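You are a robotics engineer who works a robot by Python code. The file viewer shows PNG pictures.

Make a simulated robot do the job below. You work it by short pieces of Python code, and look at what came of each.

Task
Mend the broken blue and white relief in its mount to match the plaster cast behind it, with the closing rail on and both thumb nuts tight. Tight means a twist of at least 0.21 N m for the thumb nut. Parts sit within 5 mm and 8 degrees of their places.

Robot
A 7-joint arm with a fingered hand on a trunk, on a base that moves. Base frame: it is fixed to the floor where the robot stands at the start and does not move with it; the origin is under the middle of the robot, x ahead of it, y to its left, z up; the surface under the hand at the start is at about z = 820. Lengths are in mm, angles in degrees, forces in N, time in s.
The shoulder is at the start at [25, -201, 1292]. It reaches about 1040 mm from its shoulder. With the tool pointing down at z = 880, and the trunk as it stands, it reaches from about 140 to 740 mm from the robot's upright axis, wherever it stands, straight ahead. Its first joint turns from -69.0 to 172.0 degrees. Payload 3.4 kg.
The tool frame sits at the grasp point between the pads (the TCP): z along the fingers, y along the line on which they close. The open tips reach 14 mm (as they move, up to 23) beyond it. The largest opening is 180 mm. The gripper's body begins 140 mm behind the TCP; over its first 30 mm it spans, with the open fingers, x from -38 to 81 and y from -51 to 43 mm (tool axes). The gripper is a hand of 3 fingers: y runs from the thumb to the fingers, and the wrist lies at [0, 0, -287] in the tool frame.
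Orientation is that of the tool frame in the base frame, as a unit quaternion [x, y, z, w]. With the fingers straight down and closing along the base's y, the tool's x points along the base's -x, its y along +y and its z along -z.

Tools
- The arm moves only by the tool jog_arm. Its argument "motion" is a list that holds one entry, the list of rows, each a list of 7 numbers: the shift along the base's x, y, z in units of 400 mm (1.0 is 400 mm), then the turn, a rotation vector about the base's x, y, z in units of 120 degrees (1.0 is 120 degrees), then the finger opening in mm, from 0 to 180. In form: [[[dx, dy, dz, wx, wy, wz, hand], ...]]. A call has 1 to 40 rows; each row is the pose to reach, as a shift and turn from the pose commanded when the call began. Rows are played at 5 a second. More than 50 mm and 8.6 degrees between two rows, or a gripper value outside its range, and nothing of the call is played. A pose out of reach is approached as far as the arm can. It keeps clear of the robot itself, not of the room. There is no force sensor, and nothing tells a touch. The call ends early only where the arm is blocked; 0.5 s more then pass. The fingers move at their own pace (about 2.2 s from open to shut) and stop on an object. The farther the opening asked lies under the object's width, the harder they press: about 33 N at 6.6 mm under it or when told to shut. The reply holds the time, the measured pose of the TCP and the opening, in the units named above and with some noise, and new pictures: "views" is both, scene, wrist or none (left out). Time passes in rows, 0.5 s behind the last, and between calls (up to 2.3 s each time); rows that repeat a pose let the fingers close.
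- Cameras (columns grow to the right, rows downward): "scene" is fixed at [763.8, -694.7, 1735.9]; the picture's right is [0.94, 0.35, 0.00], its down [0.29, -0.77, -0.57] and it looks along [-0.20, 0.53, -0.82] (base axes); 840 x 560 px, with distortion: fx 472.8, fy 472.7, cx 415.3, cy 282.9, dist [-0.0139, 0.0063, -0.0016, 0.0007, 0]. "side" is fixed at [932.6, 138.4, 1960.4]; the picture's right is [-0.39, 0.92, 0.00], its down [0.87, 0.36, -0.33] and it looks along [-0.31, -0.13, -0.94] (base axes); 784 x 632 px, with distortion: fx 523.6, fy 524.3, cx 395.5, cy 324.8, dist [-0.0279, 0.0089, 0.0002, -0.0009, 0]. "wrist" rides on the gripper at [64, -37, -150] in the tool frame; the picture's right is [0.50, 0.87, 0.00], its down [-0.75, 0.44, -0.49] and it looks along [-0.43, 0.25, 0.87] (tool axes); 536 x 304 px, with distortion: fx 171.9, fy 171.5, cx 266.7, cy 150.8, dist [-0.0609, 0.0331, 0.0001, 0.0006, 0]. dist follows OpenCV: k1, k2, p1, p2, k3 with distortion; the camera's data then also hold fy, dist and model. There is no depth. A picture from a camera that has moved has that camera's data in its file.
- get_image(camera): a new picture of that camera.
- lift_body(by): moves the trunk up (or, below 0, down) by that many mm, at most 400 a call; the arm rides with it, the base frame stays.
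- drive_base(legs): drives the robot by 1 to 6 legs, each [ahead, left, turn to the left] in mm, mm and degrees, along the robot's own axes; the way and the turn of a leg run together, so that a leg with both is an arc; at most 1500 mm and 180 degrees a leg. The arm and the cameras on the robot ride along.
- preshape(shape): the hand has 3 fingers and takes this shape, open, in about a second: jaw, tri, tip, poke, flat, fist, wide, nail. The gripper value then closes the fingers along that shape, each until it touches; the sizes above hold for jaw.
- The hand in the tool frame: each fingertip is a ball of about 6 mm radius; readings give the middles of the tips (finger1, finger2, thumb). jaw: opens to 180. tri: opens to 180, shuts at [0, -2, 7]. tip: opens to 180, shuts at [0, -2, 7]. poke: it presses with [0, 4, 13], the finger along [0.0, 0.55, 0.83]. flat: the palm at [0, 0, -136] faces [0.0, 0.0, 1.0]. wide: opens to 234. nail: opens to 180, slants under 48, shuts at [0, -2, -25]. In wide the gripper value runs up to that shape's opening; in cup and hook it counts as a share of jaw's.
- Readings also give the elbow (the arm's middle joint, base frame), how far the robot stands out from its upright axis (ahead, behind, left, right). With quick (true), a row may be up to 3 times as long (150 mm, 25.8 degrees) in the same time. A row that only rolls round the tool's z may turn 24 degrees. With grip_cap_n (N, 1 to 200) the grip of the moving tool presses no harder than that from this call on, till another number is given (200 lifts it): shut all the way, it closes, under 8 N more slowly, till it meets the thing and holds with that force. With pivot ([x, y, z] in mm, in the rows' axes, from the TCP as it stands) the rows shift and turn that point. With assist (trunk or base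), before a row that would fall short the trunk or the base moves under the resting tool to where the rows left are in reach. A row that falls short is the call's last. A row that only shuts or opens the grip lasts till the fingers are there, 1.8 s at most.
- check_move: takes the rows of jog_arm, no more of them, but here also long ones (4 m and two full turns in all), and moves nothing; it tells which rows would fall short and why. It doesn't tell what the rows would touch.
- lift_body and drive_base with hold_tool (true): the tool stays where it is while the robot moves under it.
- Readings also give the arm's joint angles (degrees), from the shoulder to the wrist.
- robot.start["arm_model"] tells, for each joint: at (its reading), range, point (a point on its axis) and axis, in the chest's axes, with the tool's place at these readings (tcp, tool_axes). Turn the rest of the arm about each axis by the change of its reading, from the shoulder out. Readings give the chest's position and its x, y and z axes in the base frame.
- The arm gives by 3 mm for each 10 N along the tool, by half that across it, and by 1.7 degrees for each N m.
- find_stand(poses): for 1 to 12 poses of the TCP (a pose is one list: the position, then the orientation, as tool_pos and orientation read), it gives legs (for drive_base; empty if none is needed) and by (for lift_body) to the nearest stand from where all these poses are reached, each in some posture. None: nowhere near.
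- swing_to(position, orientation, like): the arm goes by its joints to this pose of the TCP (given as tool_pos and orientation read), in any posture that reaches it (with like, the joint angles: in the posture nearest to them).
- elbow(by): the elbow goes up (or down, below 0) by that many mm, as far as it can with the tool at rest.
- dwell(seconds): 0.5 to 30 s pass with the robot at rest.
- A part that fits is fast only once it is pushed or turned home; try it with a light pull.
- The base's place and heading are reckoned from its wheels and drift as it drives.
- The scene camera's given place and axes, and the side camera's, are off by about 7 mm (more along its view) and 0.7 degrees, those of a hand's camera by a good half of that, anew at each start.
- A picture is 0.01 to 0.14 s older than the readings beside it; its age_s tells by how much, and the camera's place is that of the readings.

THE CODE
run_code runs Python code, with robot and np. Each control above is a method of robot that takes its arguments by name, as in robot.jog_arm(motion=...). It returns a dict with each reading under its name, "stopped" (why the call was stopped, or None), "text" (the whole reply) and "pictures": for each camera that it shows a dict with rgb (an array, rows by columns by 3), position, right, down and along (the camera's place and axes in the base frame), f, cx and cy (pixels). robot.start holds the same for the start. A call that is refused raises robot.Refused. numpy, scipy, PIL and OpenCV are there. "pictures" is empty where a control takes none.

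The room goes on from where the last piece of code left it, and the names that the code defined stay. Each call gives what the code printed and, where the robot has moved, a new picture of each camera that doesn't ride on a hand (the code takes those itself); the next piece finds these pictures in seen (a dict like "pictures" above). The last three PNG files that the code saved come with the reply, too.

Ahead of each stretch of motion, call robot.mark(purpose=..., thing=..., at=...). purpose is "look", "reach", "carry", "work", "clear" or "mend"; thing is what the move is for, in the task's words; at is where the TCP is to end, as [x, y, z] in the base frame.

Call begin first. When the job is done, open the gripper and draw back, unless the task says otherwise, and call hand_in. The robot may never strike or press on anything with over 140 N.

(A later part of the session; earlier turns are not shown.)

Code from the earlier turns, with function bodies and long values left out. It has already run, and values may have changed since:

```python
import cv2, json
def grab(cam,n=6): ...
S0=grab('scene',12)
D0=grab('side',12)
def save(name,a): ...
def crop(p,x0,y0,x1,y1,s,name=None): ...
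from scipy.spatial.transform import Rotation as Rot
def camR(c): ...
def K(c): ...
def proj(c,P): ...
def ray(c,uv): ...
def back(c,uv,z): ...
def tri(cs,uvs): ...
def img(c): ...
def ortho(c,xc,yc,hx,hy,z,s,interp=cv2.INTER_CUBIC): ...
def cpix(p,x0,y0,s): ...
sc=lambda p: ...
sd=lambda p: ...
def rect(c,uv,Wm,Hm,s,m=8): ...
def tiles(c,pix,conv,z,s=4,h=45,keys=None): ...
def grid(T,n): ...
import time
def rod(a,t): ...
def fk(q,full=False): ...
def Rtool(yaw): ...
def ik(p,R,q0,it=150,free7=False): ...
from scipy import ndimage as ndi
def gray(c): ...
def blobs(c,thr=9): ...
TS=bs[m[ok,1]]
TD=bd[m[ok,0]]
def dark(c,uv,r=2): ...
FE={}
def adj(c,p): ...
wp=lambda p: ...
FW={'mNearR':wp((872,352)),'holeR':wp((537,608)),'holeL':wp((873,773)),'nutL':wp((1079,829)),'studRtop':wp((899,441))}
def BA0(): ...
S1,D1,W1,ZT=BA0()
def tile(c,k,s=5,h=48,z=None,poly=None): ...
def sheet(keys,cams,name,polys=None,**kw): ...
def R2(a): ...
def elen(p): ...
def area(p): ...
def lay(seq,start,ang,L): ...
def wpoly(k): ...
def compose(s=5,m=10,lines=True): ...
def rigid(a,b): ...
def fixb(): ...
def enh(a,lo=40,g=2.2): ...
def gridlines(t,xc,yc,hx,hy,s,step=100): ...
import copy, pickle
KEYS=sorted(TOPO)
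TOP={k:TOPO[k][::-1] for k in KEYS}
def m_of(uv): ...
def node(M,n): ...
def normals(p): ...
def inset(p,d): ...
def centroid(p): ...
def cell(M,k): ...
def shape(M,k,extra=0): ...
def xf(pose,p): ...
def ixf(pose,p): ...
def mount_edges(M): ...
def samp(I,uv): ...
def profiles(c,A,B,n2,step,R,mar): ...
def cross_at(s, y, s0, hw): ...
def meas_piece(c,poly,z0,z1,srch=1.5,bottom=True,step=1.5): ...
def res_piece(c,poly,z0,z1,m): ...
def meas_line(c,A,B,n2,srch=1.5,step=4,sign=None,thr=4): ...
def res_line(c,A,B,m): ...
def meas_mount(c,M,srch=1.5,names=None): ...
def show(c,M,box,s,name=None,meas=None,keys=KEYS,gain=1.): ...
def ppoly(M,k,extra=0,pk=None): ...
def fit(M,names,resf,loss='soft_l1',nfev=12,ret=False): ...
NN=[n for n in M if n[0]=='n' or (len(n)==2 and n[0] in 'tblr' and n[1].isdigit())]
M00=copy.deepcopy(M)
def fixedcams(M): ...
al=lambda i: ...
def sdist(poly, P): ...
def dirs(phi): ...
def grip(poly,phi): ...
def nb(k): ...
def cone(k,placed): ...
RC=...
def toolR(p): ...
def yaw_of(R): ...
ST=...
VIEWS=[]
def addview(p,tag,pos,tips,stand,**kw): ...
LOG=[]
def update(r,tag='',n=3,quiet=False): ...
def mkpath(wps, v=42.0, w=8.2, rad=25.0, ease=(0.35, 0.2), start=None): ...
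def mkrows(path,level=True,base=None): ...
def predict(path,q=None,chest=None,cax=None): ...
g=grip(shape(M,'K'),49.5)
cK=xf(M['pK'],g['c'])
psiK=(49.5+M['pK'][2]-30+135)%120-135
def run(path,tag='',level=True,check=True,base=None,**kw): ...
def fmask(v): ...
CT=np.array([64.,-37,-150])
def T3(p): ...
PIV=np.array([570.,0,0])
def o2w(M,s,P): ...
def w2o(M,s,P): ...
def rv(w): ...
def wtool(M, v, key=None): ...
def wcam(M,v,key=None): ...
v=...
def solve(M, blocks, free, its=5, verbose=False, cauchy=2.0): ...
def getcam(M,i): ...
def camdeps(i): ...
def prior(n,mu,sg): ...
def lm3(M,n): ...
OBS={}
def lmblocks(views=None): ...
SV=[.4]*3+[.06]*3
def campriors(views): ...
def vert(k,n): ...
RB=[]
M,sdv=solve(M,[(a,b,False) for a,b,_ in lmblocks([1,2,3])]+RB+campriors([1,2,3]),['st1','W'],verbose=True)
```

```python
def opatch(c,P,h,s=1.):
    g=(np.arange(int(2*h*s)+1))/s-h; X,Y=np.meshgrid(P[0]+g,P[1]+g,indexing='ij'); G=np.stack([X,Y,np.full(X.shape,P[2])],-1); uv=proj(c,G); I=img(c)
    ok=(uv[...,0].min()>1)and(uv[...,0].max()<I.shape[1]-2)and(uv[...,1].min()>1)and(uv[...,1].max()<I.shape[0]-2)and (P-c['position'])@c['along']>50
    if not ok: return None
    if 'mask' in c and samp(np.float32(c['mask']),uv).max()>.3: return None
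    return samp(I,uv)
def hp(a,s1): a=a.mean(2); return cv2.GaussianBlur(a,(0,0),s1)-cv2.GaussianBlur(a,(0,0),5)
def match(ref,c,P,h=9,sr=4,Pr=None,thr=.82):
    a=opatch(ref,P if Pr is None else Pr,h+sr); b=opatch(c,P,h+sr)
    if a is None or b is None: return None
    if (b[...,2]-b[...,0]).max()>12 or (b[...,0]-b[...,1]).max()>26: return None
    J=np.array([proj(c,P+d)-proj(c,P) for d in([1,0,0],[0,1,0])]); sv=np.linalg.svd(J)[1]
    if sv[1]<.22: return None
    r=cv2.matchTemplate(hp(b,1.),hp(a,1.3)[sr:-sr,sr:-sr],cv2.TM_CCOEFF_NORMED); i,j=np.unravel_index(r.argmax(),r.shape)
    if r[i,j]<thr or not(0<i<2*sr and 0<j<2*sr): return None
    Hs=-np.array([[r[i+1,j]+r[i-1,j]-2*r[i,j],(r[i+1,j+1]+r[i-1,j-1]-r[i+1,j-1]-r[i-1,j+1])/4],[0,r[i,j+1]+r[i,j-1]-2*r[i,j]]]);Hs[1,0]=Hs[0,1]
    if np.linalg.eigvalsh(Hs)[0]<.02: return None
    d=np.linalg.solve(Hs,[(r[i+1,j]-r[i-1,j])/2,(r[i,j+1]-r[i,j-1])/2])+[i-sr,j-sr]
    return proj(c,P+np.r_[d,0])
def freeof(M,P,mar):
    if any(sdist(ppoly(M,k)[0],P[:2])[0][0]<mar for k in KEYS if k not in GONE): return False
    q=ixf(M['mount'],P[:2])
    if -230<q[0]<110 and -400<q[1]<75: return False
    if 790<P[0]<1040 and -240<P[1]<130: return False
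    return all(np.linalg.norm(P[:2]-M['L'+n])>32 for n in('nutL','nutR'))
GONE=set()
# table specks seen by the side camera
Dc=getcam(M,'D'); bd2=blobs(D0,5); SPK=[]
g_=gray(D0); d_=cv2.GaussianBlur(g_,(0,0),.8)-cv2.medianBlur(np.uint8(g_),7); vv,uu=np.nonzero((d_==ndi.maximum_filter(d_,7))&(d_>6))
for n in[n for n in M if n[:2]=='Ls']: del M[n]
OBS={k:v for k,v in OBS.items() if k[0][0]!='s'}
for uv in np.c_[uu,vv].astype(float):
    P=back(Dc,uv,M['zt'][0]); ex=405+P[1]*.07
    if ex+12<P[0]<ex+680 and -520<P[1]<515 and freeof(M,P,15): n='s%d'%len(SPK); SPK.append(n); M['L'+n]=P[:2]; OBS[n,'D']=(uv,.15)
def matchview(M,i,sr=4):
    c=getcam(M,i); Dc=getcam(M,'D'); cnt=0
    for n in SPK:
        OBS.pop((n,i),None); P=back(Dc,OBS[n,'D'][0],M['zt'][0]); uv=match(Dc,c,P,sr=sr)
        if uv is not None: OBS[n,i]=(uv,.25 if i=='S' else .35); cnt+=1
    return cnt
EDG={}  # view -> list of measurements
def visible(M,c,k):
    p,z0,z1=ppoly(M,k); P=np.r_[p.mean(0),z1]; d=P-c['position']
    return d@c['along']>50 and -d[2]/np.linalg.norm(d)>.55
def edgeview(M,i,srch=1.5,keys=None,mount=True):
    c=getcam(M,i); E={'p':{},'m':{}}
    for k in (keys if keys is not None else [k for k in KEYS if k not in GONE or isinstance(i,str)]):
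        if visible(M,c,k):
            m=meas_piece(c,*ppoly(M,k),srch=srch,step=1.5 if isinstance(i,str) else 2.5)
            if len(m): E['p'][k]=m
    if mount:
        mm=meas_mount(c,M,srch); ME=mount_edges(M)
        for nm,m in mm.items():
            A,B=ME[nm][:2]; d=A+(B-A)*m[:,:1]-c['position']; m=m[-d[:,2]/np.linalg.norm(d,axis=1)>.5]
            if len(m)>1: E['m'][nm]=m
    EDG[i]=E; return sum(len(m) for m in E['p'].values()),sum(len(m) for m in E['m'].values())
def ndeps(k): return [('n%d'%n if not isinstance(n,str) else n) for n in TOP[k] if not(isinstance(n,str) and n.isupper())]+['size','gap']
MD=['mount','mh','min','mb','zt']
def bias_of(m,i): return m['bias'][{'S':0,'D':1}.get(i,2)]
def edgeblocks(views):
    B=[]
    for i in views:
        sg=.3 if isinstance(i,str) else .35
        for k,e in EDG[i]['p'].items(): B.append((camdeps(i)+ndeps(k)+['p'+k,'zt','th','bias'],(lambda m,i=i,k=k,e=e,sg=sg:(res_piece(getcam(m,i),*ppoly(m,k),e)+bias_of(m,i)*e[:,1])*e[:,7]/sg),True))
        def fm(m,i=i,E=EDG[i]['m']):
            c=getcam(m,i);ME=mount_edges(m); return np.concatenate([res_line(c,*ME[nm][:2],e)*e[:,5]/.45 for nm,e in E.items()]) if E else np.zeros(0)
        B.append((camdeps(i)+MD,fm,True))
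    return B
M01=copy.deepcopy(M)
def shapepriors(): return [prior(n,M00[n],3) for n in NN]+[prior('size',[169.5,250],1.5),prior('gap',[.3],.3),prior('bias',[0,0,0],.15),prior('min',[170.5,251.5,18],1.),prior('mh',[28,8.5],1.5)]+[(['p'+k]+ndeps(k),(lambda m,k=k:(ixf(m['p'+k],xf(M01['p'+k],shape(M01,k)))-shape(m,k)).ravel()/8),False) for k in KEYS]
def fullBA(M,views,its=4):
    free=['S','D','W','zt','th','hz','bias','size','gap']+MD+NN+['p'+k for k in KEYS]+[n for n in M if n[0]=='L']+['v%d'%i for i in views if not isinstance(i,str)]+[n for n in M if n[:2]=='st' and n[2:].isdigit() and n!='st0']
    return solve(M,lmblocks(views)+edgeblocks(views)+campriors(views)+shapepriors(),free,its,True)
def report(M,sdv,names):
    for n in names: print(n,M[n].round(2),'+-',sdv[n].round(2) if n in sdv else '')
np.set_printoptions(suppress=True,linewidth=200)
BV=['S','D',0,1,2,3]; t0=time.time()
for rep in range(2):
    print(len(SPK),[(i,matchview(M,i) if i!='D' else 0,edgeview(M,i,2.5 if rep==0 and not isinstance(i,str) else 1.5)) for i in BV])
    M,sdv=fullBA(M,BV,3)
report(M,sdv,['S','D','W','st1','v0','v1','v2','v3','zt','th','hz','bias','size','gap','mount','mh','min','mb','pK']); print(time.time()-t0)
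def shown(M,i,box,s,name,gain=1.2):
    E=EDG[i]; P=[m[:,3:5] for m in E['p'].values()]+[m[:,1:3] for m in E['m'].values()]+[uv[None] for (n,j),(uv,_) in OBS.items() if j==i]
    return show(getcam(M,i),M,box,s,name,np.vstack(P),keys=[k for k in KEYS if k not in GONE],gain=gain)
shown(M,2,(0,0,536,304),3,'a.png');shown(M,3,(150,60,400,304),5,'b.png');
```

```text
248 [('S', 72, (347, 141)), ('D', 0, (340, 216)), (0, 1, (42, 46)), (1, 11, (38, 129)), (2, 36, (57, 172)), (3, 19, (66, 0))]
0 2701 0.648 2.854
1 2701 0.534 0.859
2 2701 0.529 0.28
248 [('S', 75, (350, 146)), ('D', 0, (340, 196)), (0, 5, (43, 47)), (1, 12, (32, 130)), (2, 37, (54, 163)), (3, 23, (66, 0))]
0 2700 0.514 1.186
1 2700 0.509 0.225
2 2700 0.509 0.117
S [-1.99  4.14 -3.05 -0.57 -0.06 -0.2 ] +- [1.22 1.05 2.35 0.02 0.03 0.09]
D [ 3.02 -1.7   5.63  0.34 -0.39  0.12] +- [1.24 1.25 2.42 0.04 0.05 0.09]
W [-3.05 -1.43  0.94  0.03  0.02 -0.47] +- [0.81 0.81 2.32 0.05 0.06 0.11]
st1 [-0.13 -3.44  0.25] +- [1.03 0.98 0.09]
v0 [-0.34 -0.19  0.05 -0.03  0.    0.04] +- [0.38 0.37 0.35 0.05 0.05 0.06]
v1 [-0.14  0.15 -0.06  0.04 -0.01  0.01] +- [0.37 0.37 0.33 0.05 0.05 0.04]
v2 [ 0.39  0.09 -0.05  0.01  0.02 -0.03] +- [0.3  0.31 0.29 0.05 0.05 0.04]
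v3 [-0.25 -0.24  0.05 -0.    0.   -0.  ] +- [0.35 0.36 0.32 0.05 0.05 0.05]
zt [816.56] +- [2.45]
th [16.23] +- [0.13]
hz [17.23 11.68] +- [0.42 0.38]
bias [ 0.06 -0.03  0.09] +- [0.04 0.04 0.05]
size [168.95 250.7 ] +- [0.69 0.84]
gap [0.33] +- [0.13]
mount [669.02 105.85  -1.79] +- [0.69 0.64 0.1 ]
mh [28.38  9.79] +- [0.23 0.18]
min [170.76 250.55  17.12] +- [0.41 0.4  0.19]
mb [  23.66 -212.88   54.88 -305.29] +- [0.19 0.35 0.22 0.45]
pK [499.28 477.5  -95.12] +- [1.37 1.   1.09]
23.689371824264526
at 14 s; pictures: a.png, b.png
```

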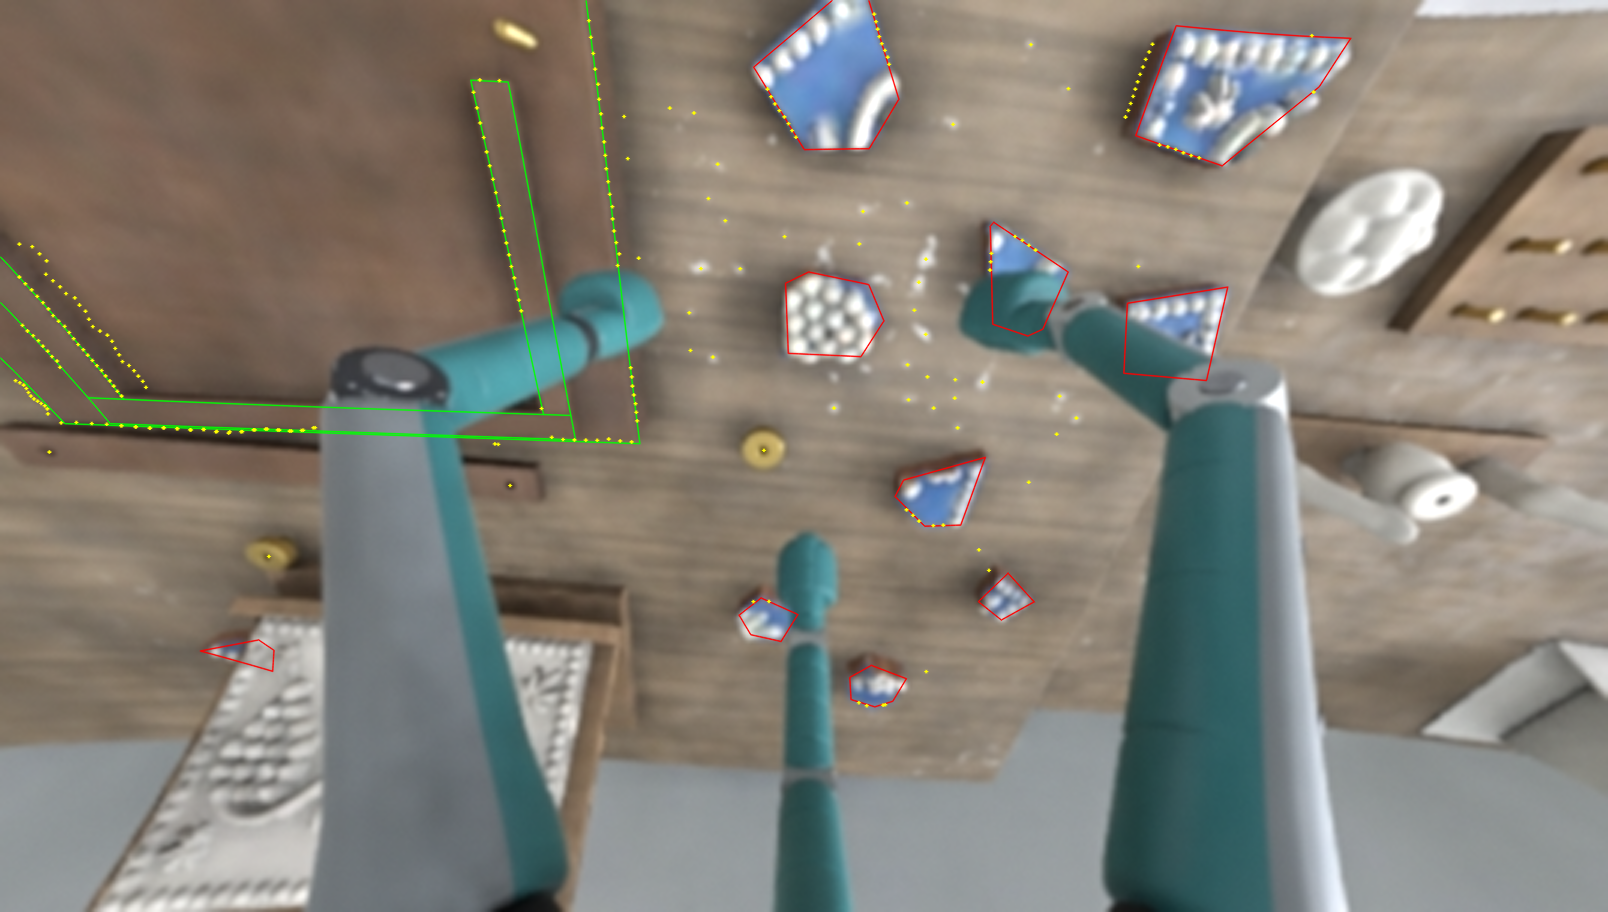

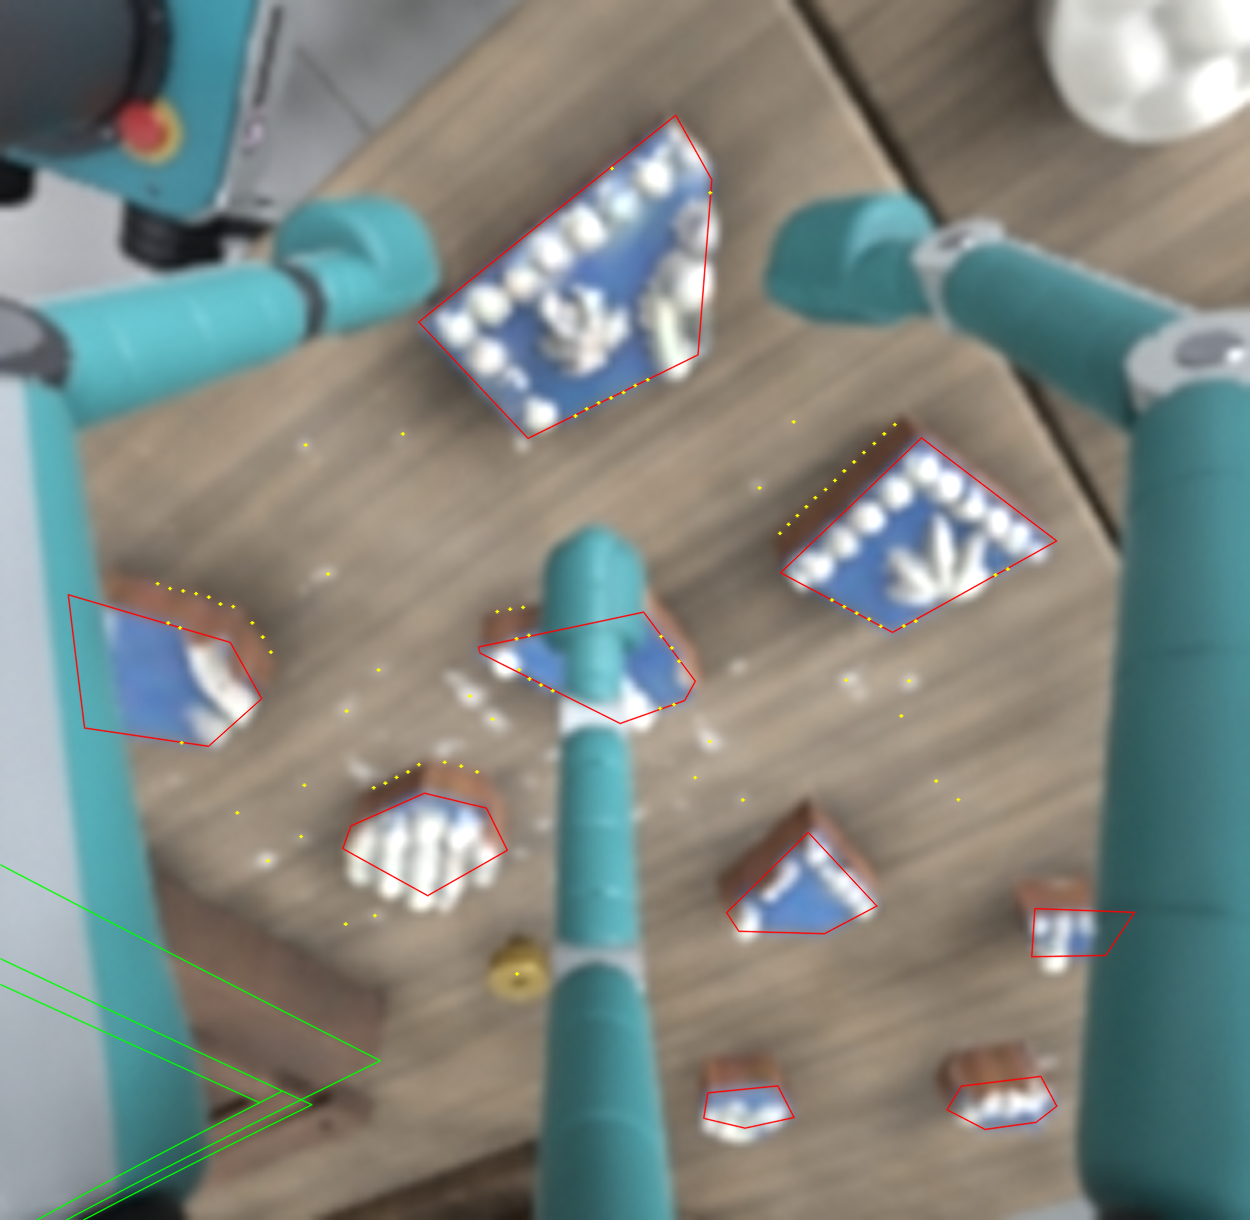

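```python
def rings(c,p,R,tips,box,s,spec):
    x0,y0,x1,y1=box; t=np.clip(crop(c,*box,s)*1.1,0,255).astype(np.uint8).copy(); f=lambda uv:np.int32((((uv-[x0,y0])+.5)*s-.5)*16); a=np.linspace(0,2*np.pi,40)
    for tp in tips:
        u=tp[:2]/np.linalg.norm(tp[:2])
        for (z,r,o,col) in spec:
            P=np.c_[tp[0]+o*u[0]+r*np.cos(a),tp[1]+o*u[1]+r*np.sin(a),np.full(40,z)]@R.T+p; cv2.polylines(t,[f(proj(c,P))],True,col,1,cv2.LINE_AA,4)
    return t
spec=[(7,6,0,(255,255,0)),(-10,12,0,(255,0,0)),(7,12,0,(255,0,255))]
T=[]
for i in(3,0):
    p,R=wtool(M,VIEWS[i],'v%d'%i); T.append(rings(getcam(M,i),p,R,VIEWS[i]['tips'],(140,60,410,230),6,spec))
save('a.png',np.vstack(T))
p,R=wtool(M,VIEWS[0],'v0'); save('b.png',np.hstack([rings(getcam(M,'D'),p,R,VIEWS[0]['tips'],(200,95,310,195),8,spec),rings(getcam(M,'S'),p,R,VIEWS[0]['tips'],(220,270,350,370),8,spec)]))
D3=grab('side',3); c=getcam(M,'D'); c['avg']=D3['avg']; p,R=wtool(M,VIEWS[3],'v3'); save('c.png',rings(c,p,R,VIEWS[3]['tips'],(580,310,690,400),12,spec))
```

```text
at 14 s; pictures: b.png, c.png
```

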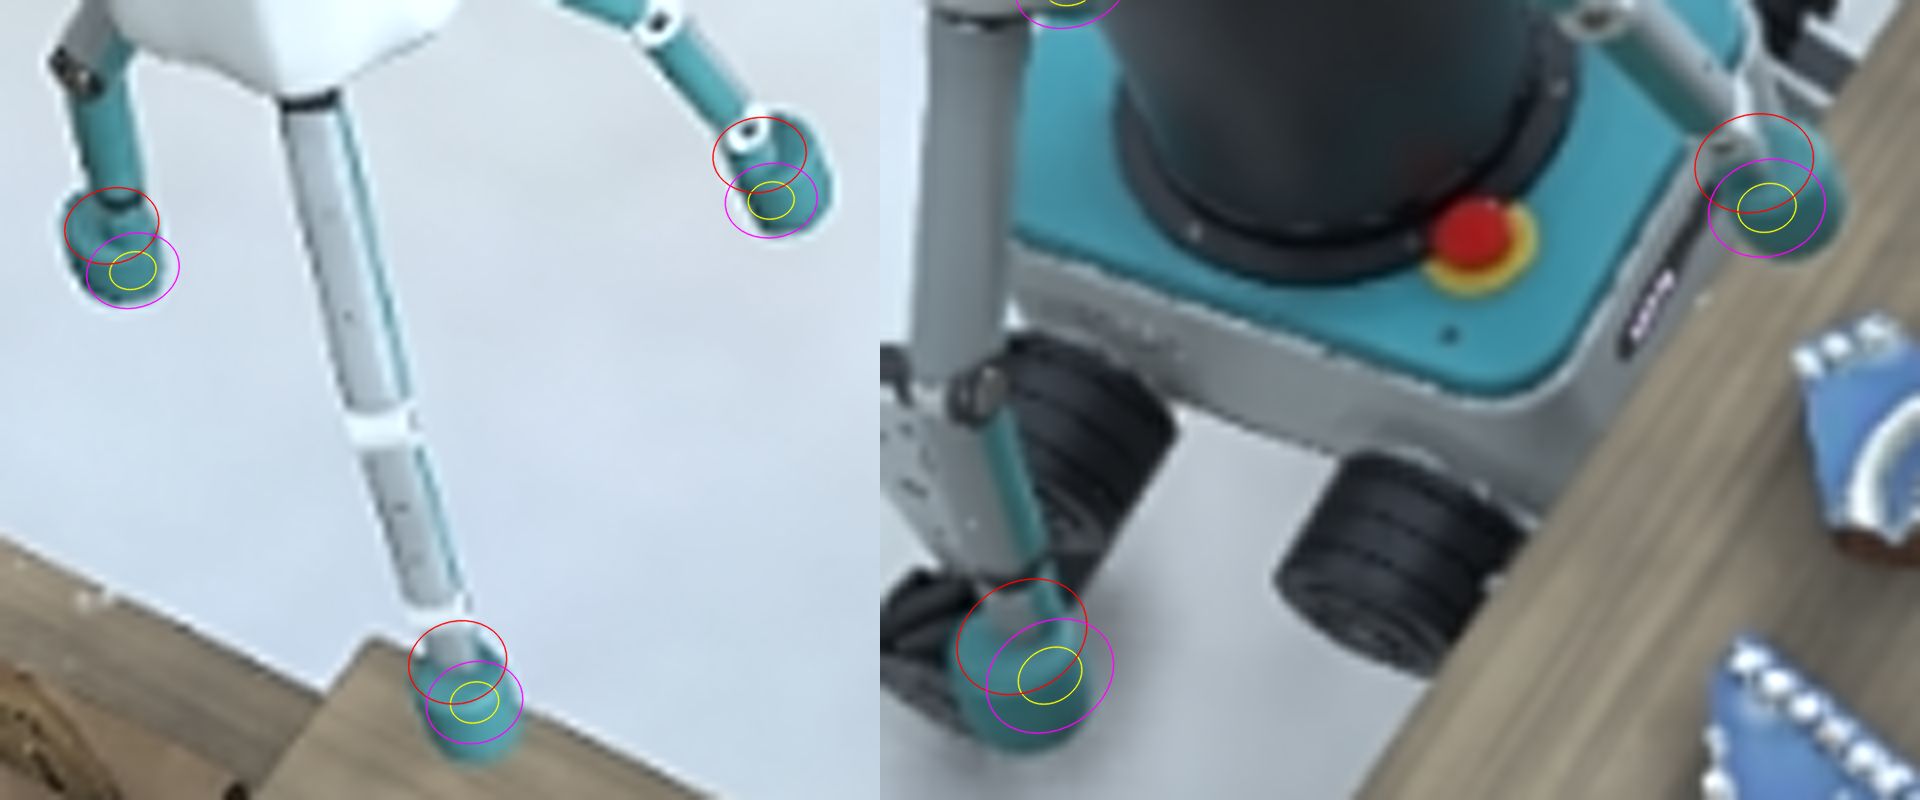

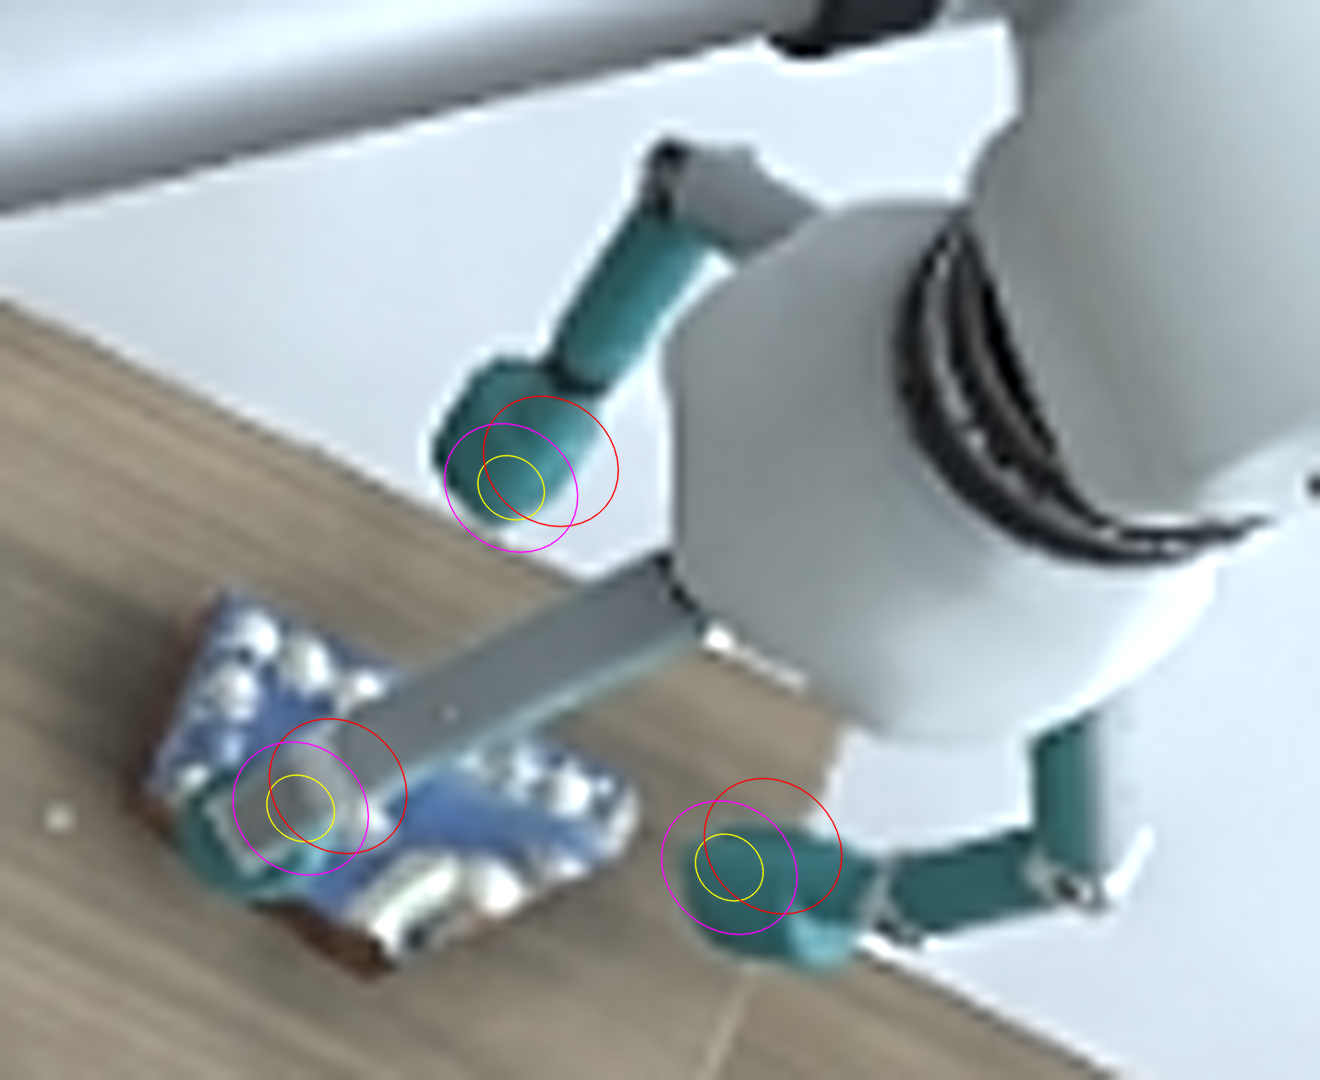

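View /workdir/runs/start0/a.png

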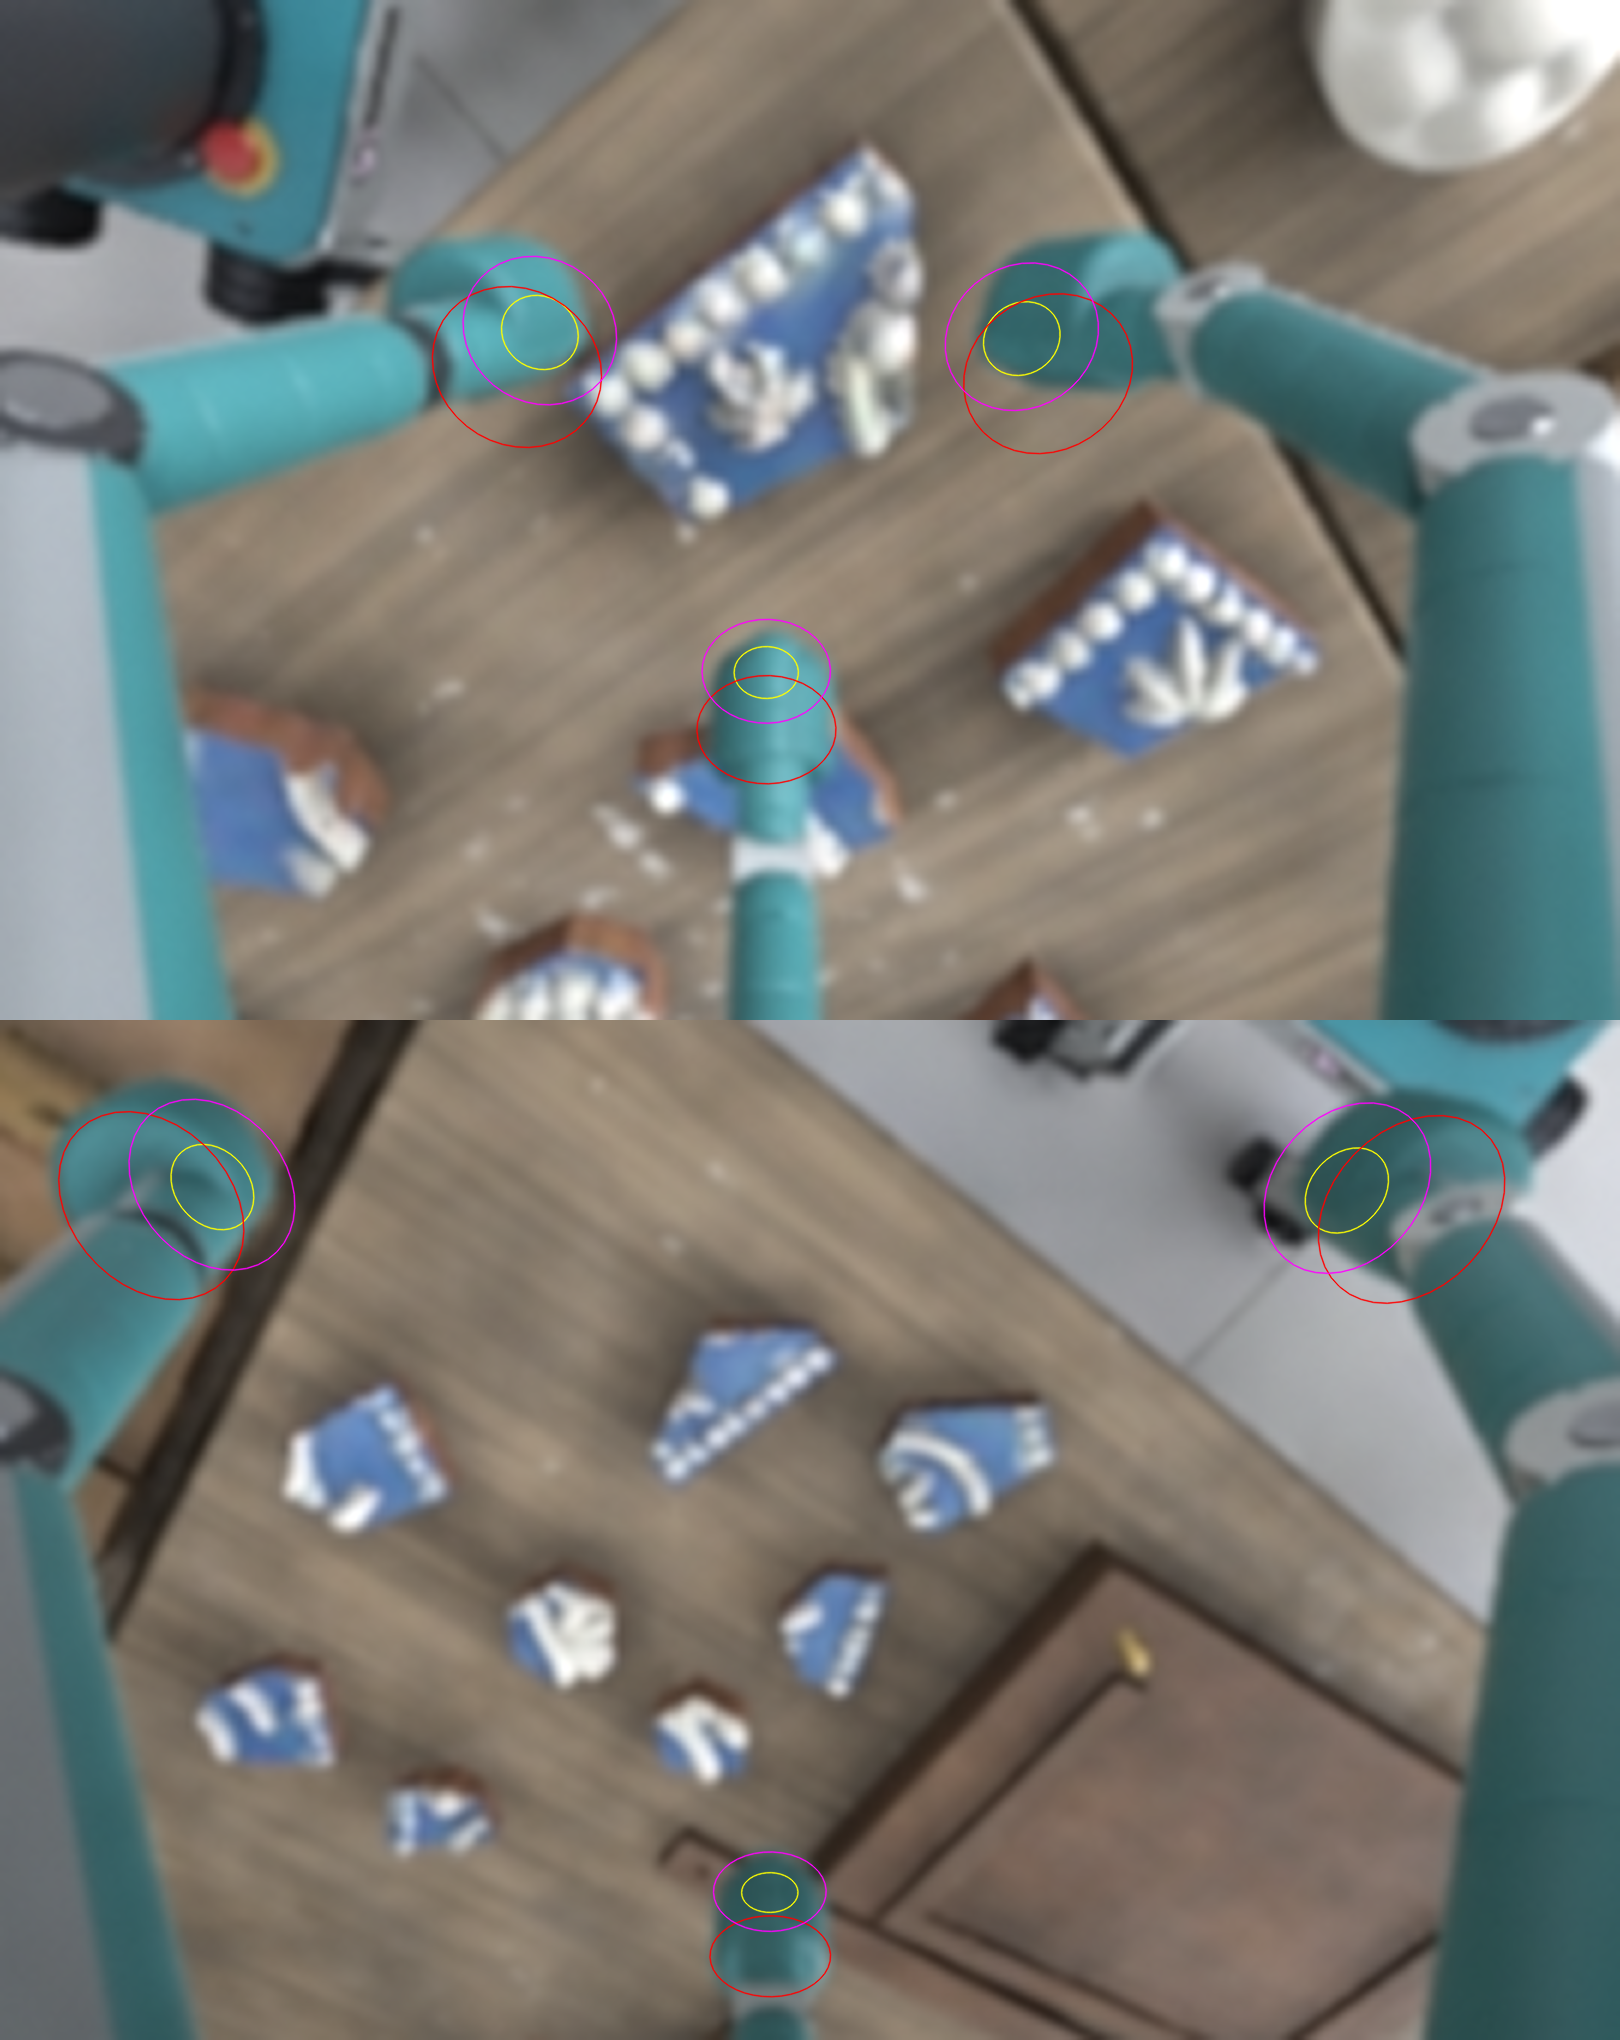

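```python
def update(r,tag='',n=3,quiet=False):
    ST['q']=np.array(r['joint angles']); ST['tips']=np.array(r['fingertips']); ST['width']=r['width']
    ST['chest']=np.array(r['chest position']); ST['cax']=np.array(r['chest axes']); ST['base']=np.array(r['robot x, y, heading']); ST['r']=r
    p=grab('wrist',n); ST['R']=toolR(p); ST['psi']+=(yaw_of(ST['R'])-ST['psi']+180)%360-180; ST['pos']=p['position']-ST['R']@CT
    v=addview(p,tag,r['tool_pos'],ST['tips'],ST['stand']); v['mask']=fmask(v); v['gone']=set(GONE); M['v%d'%(len(VIEWS)-1)]=np.zeros(6); LOG.append((tag,r['text']))
    extra=[l for l in r['text'].split('\n') if l.split(':')[0] not in r]
    if not quiet: print('[%d %s] t=%.1f'%(len(VIEWS)-1,tag,r['time_s']),ST['pos'].round(1),'psi %.2f'%ST['psi'],'tilt',np.degrees(ST['R'][:2,2]).round(2),'w',r['width'],'q',ST['q'].round().astype(int).tolist(),'chest',ST['chest'][2],'tips',ST['tips'].tolist(),r['stopped'] or '',extra or '')
    return v
def run(path,tag='',level=True,check=True,base=None,**kw):
    rows=mkrows(path,level,base); assert len(rows)<=40,len(rows)
    if check:
        c=robot.check_move(motion=[rows]); ST['chk']=c
        if 'every row is in reach' not in c['text']: print('CHECK:',c['text']); raise RuntimeError('check')
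    r=robot.jog_arm(motion=[rows],**kw); ST['open']=path[-1][4]; ST['psi']=path[-1][3]; ST['aim']=np.array(path[-1])
    v=update(r,tag); print('   rows',len(rows),'err',(ST['pos']-path[-1][:3]).round(1),round(ST['psi']-path[-1][3],2)); return v
ST['pos']=VIEWS[3]['position']-ST['R']@CT
def W2O(x,y,z,psi,op,*a):
    s=ST['stand']; return (*w2o(M,s,[x,y,z]),psi-M['st%d'%s][2],op,*a)
def near_ang(a,ref,per=120): return ref+(a-ref+per/2)%per-per/2
g=grip(shape(M,'K'),49.5); cK=xf(M['pK'],g['c']); psiK=near_ang(49.5+M['pK'][2]-30,ST['psi']); print(g,cK,psiK)
robot.mark(purpose='reach',thing='relief shard K (far right corner)',at=[float(x) for x in W2O(*cK,830,psiK,70)[:3]])
v=run(mkpath([W2O(*cK,850,psiK,72),W2O(*cK,M['zt'][0]+12,psiK,72,10)]),'at K')
show(getcam(M,len(VIEWS)-1),M,(140,40,410,230),5,'a.png');
```

```text
{'phi': 49.5, 'c': array([-3.46729832,  3.07451004]), 'r': np.float64(34.73251277539754), 'ang': array([-30.94488485,  28.56497327,  19.5       ]), 'edge': array([3, 4, 1]), 'cv': array([19.7592111 , 15.40512883, 29.45211317]), 'n': array([[ 0.16599628,  0.98612638],
       [-0.77643181,  0.63020127],
       [ 0.        , -1.        ]]), 'ok': np.True_} [502.64845322 480.6807611 ] -75.6175173040756
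[4 at K] t=15.3 [504.4 483.6 833.6] psi -75.47 tilt [0.11 0.  ] w 73.1 q [54, 16, -90, 112, 54, -94, 106] chest 1342.6 tips [[36.4, 22.4, 7.3], [-36.9, 20.8, 6.5], [0.5, -43.4, 7.2]]  
   rows 6 err [-0.5 -0.8  5. ] 0.4
at 15 s; pictures: scene, side, a.png
```

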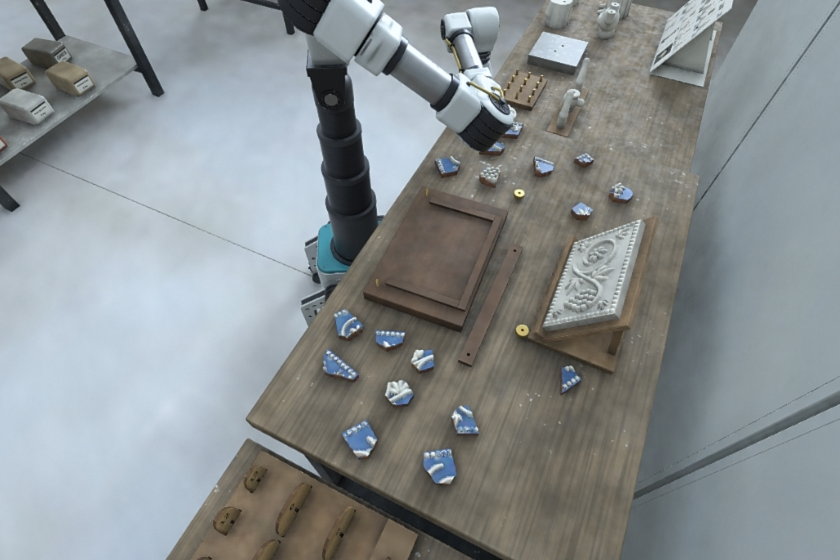

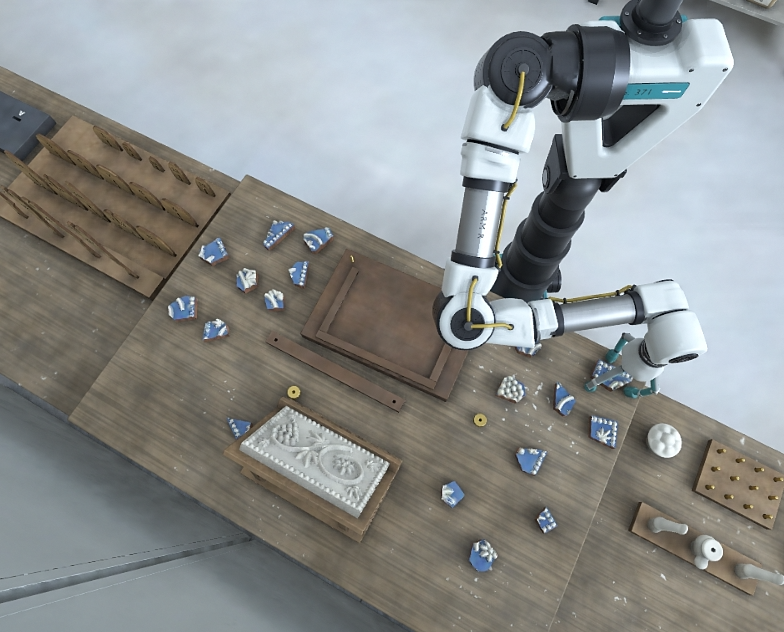

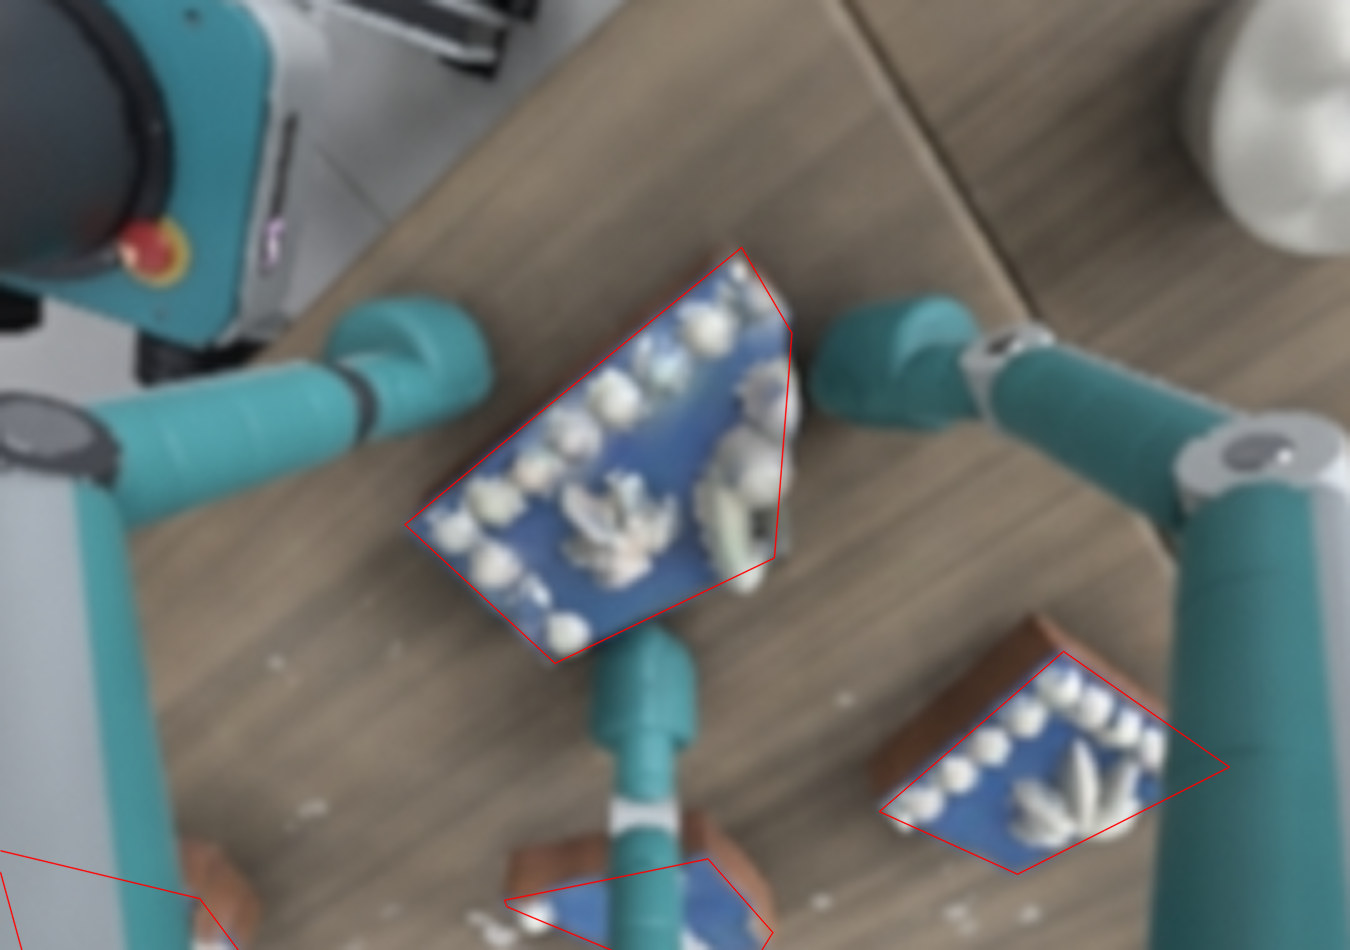

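```python
a=ST['aim'].copy(); print(a)
pa=np.array([[a[0],a[1],a[2]+7.5,a[3],72],[a[0],a[1],a[2]+7.5,a[3],72],[a[0],a[1],a[2]+7.5,a[3],40]])
v=run(pa,'K gripped',level=False,base=a,grip_cap_n=10)
show(getcam(M,len(VIEWS)-1),M,(140,40,410,230),5,'a.png');
```

```text
[504.88399736 484.41226673 828.56394652 -75.86672426  72.        ]
[5 K gripped] t=17.2 [504.2 483.8 836.5] psi -75.58 tilt [0.09 0.01] w 52.9 q [54, 16, -90, 113, 54, -94, 106] chest 1342.3 tips [[27.9, 16.2, 6.6], [-26.8, 15.9, 6.9], [-0.2, -32.0, 6.4]]  
   rows 3 err [-0.7 -0.6  0.4] 0.29
at 17 s; pictures: scene, side, a.png
```

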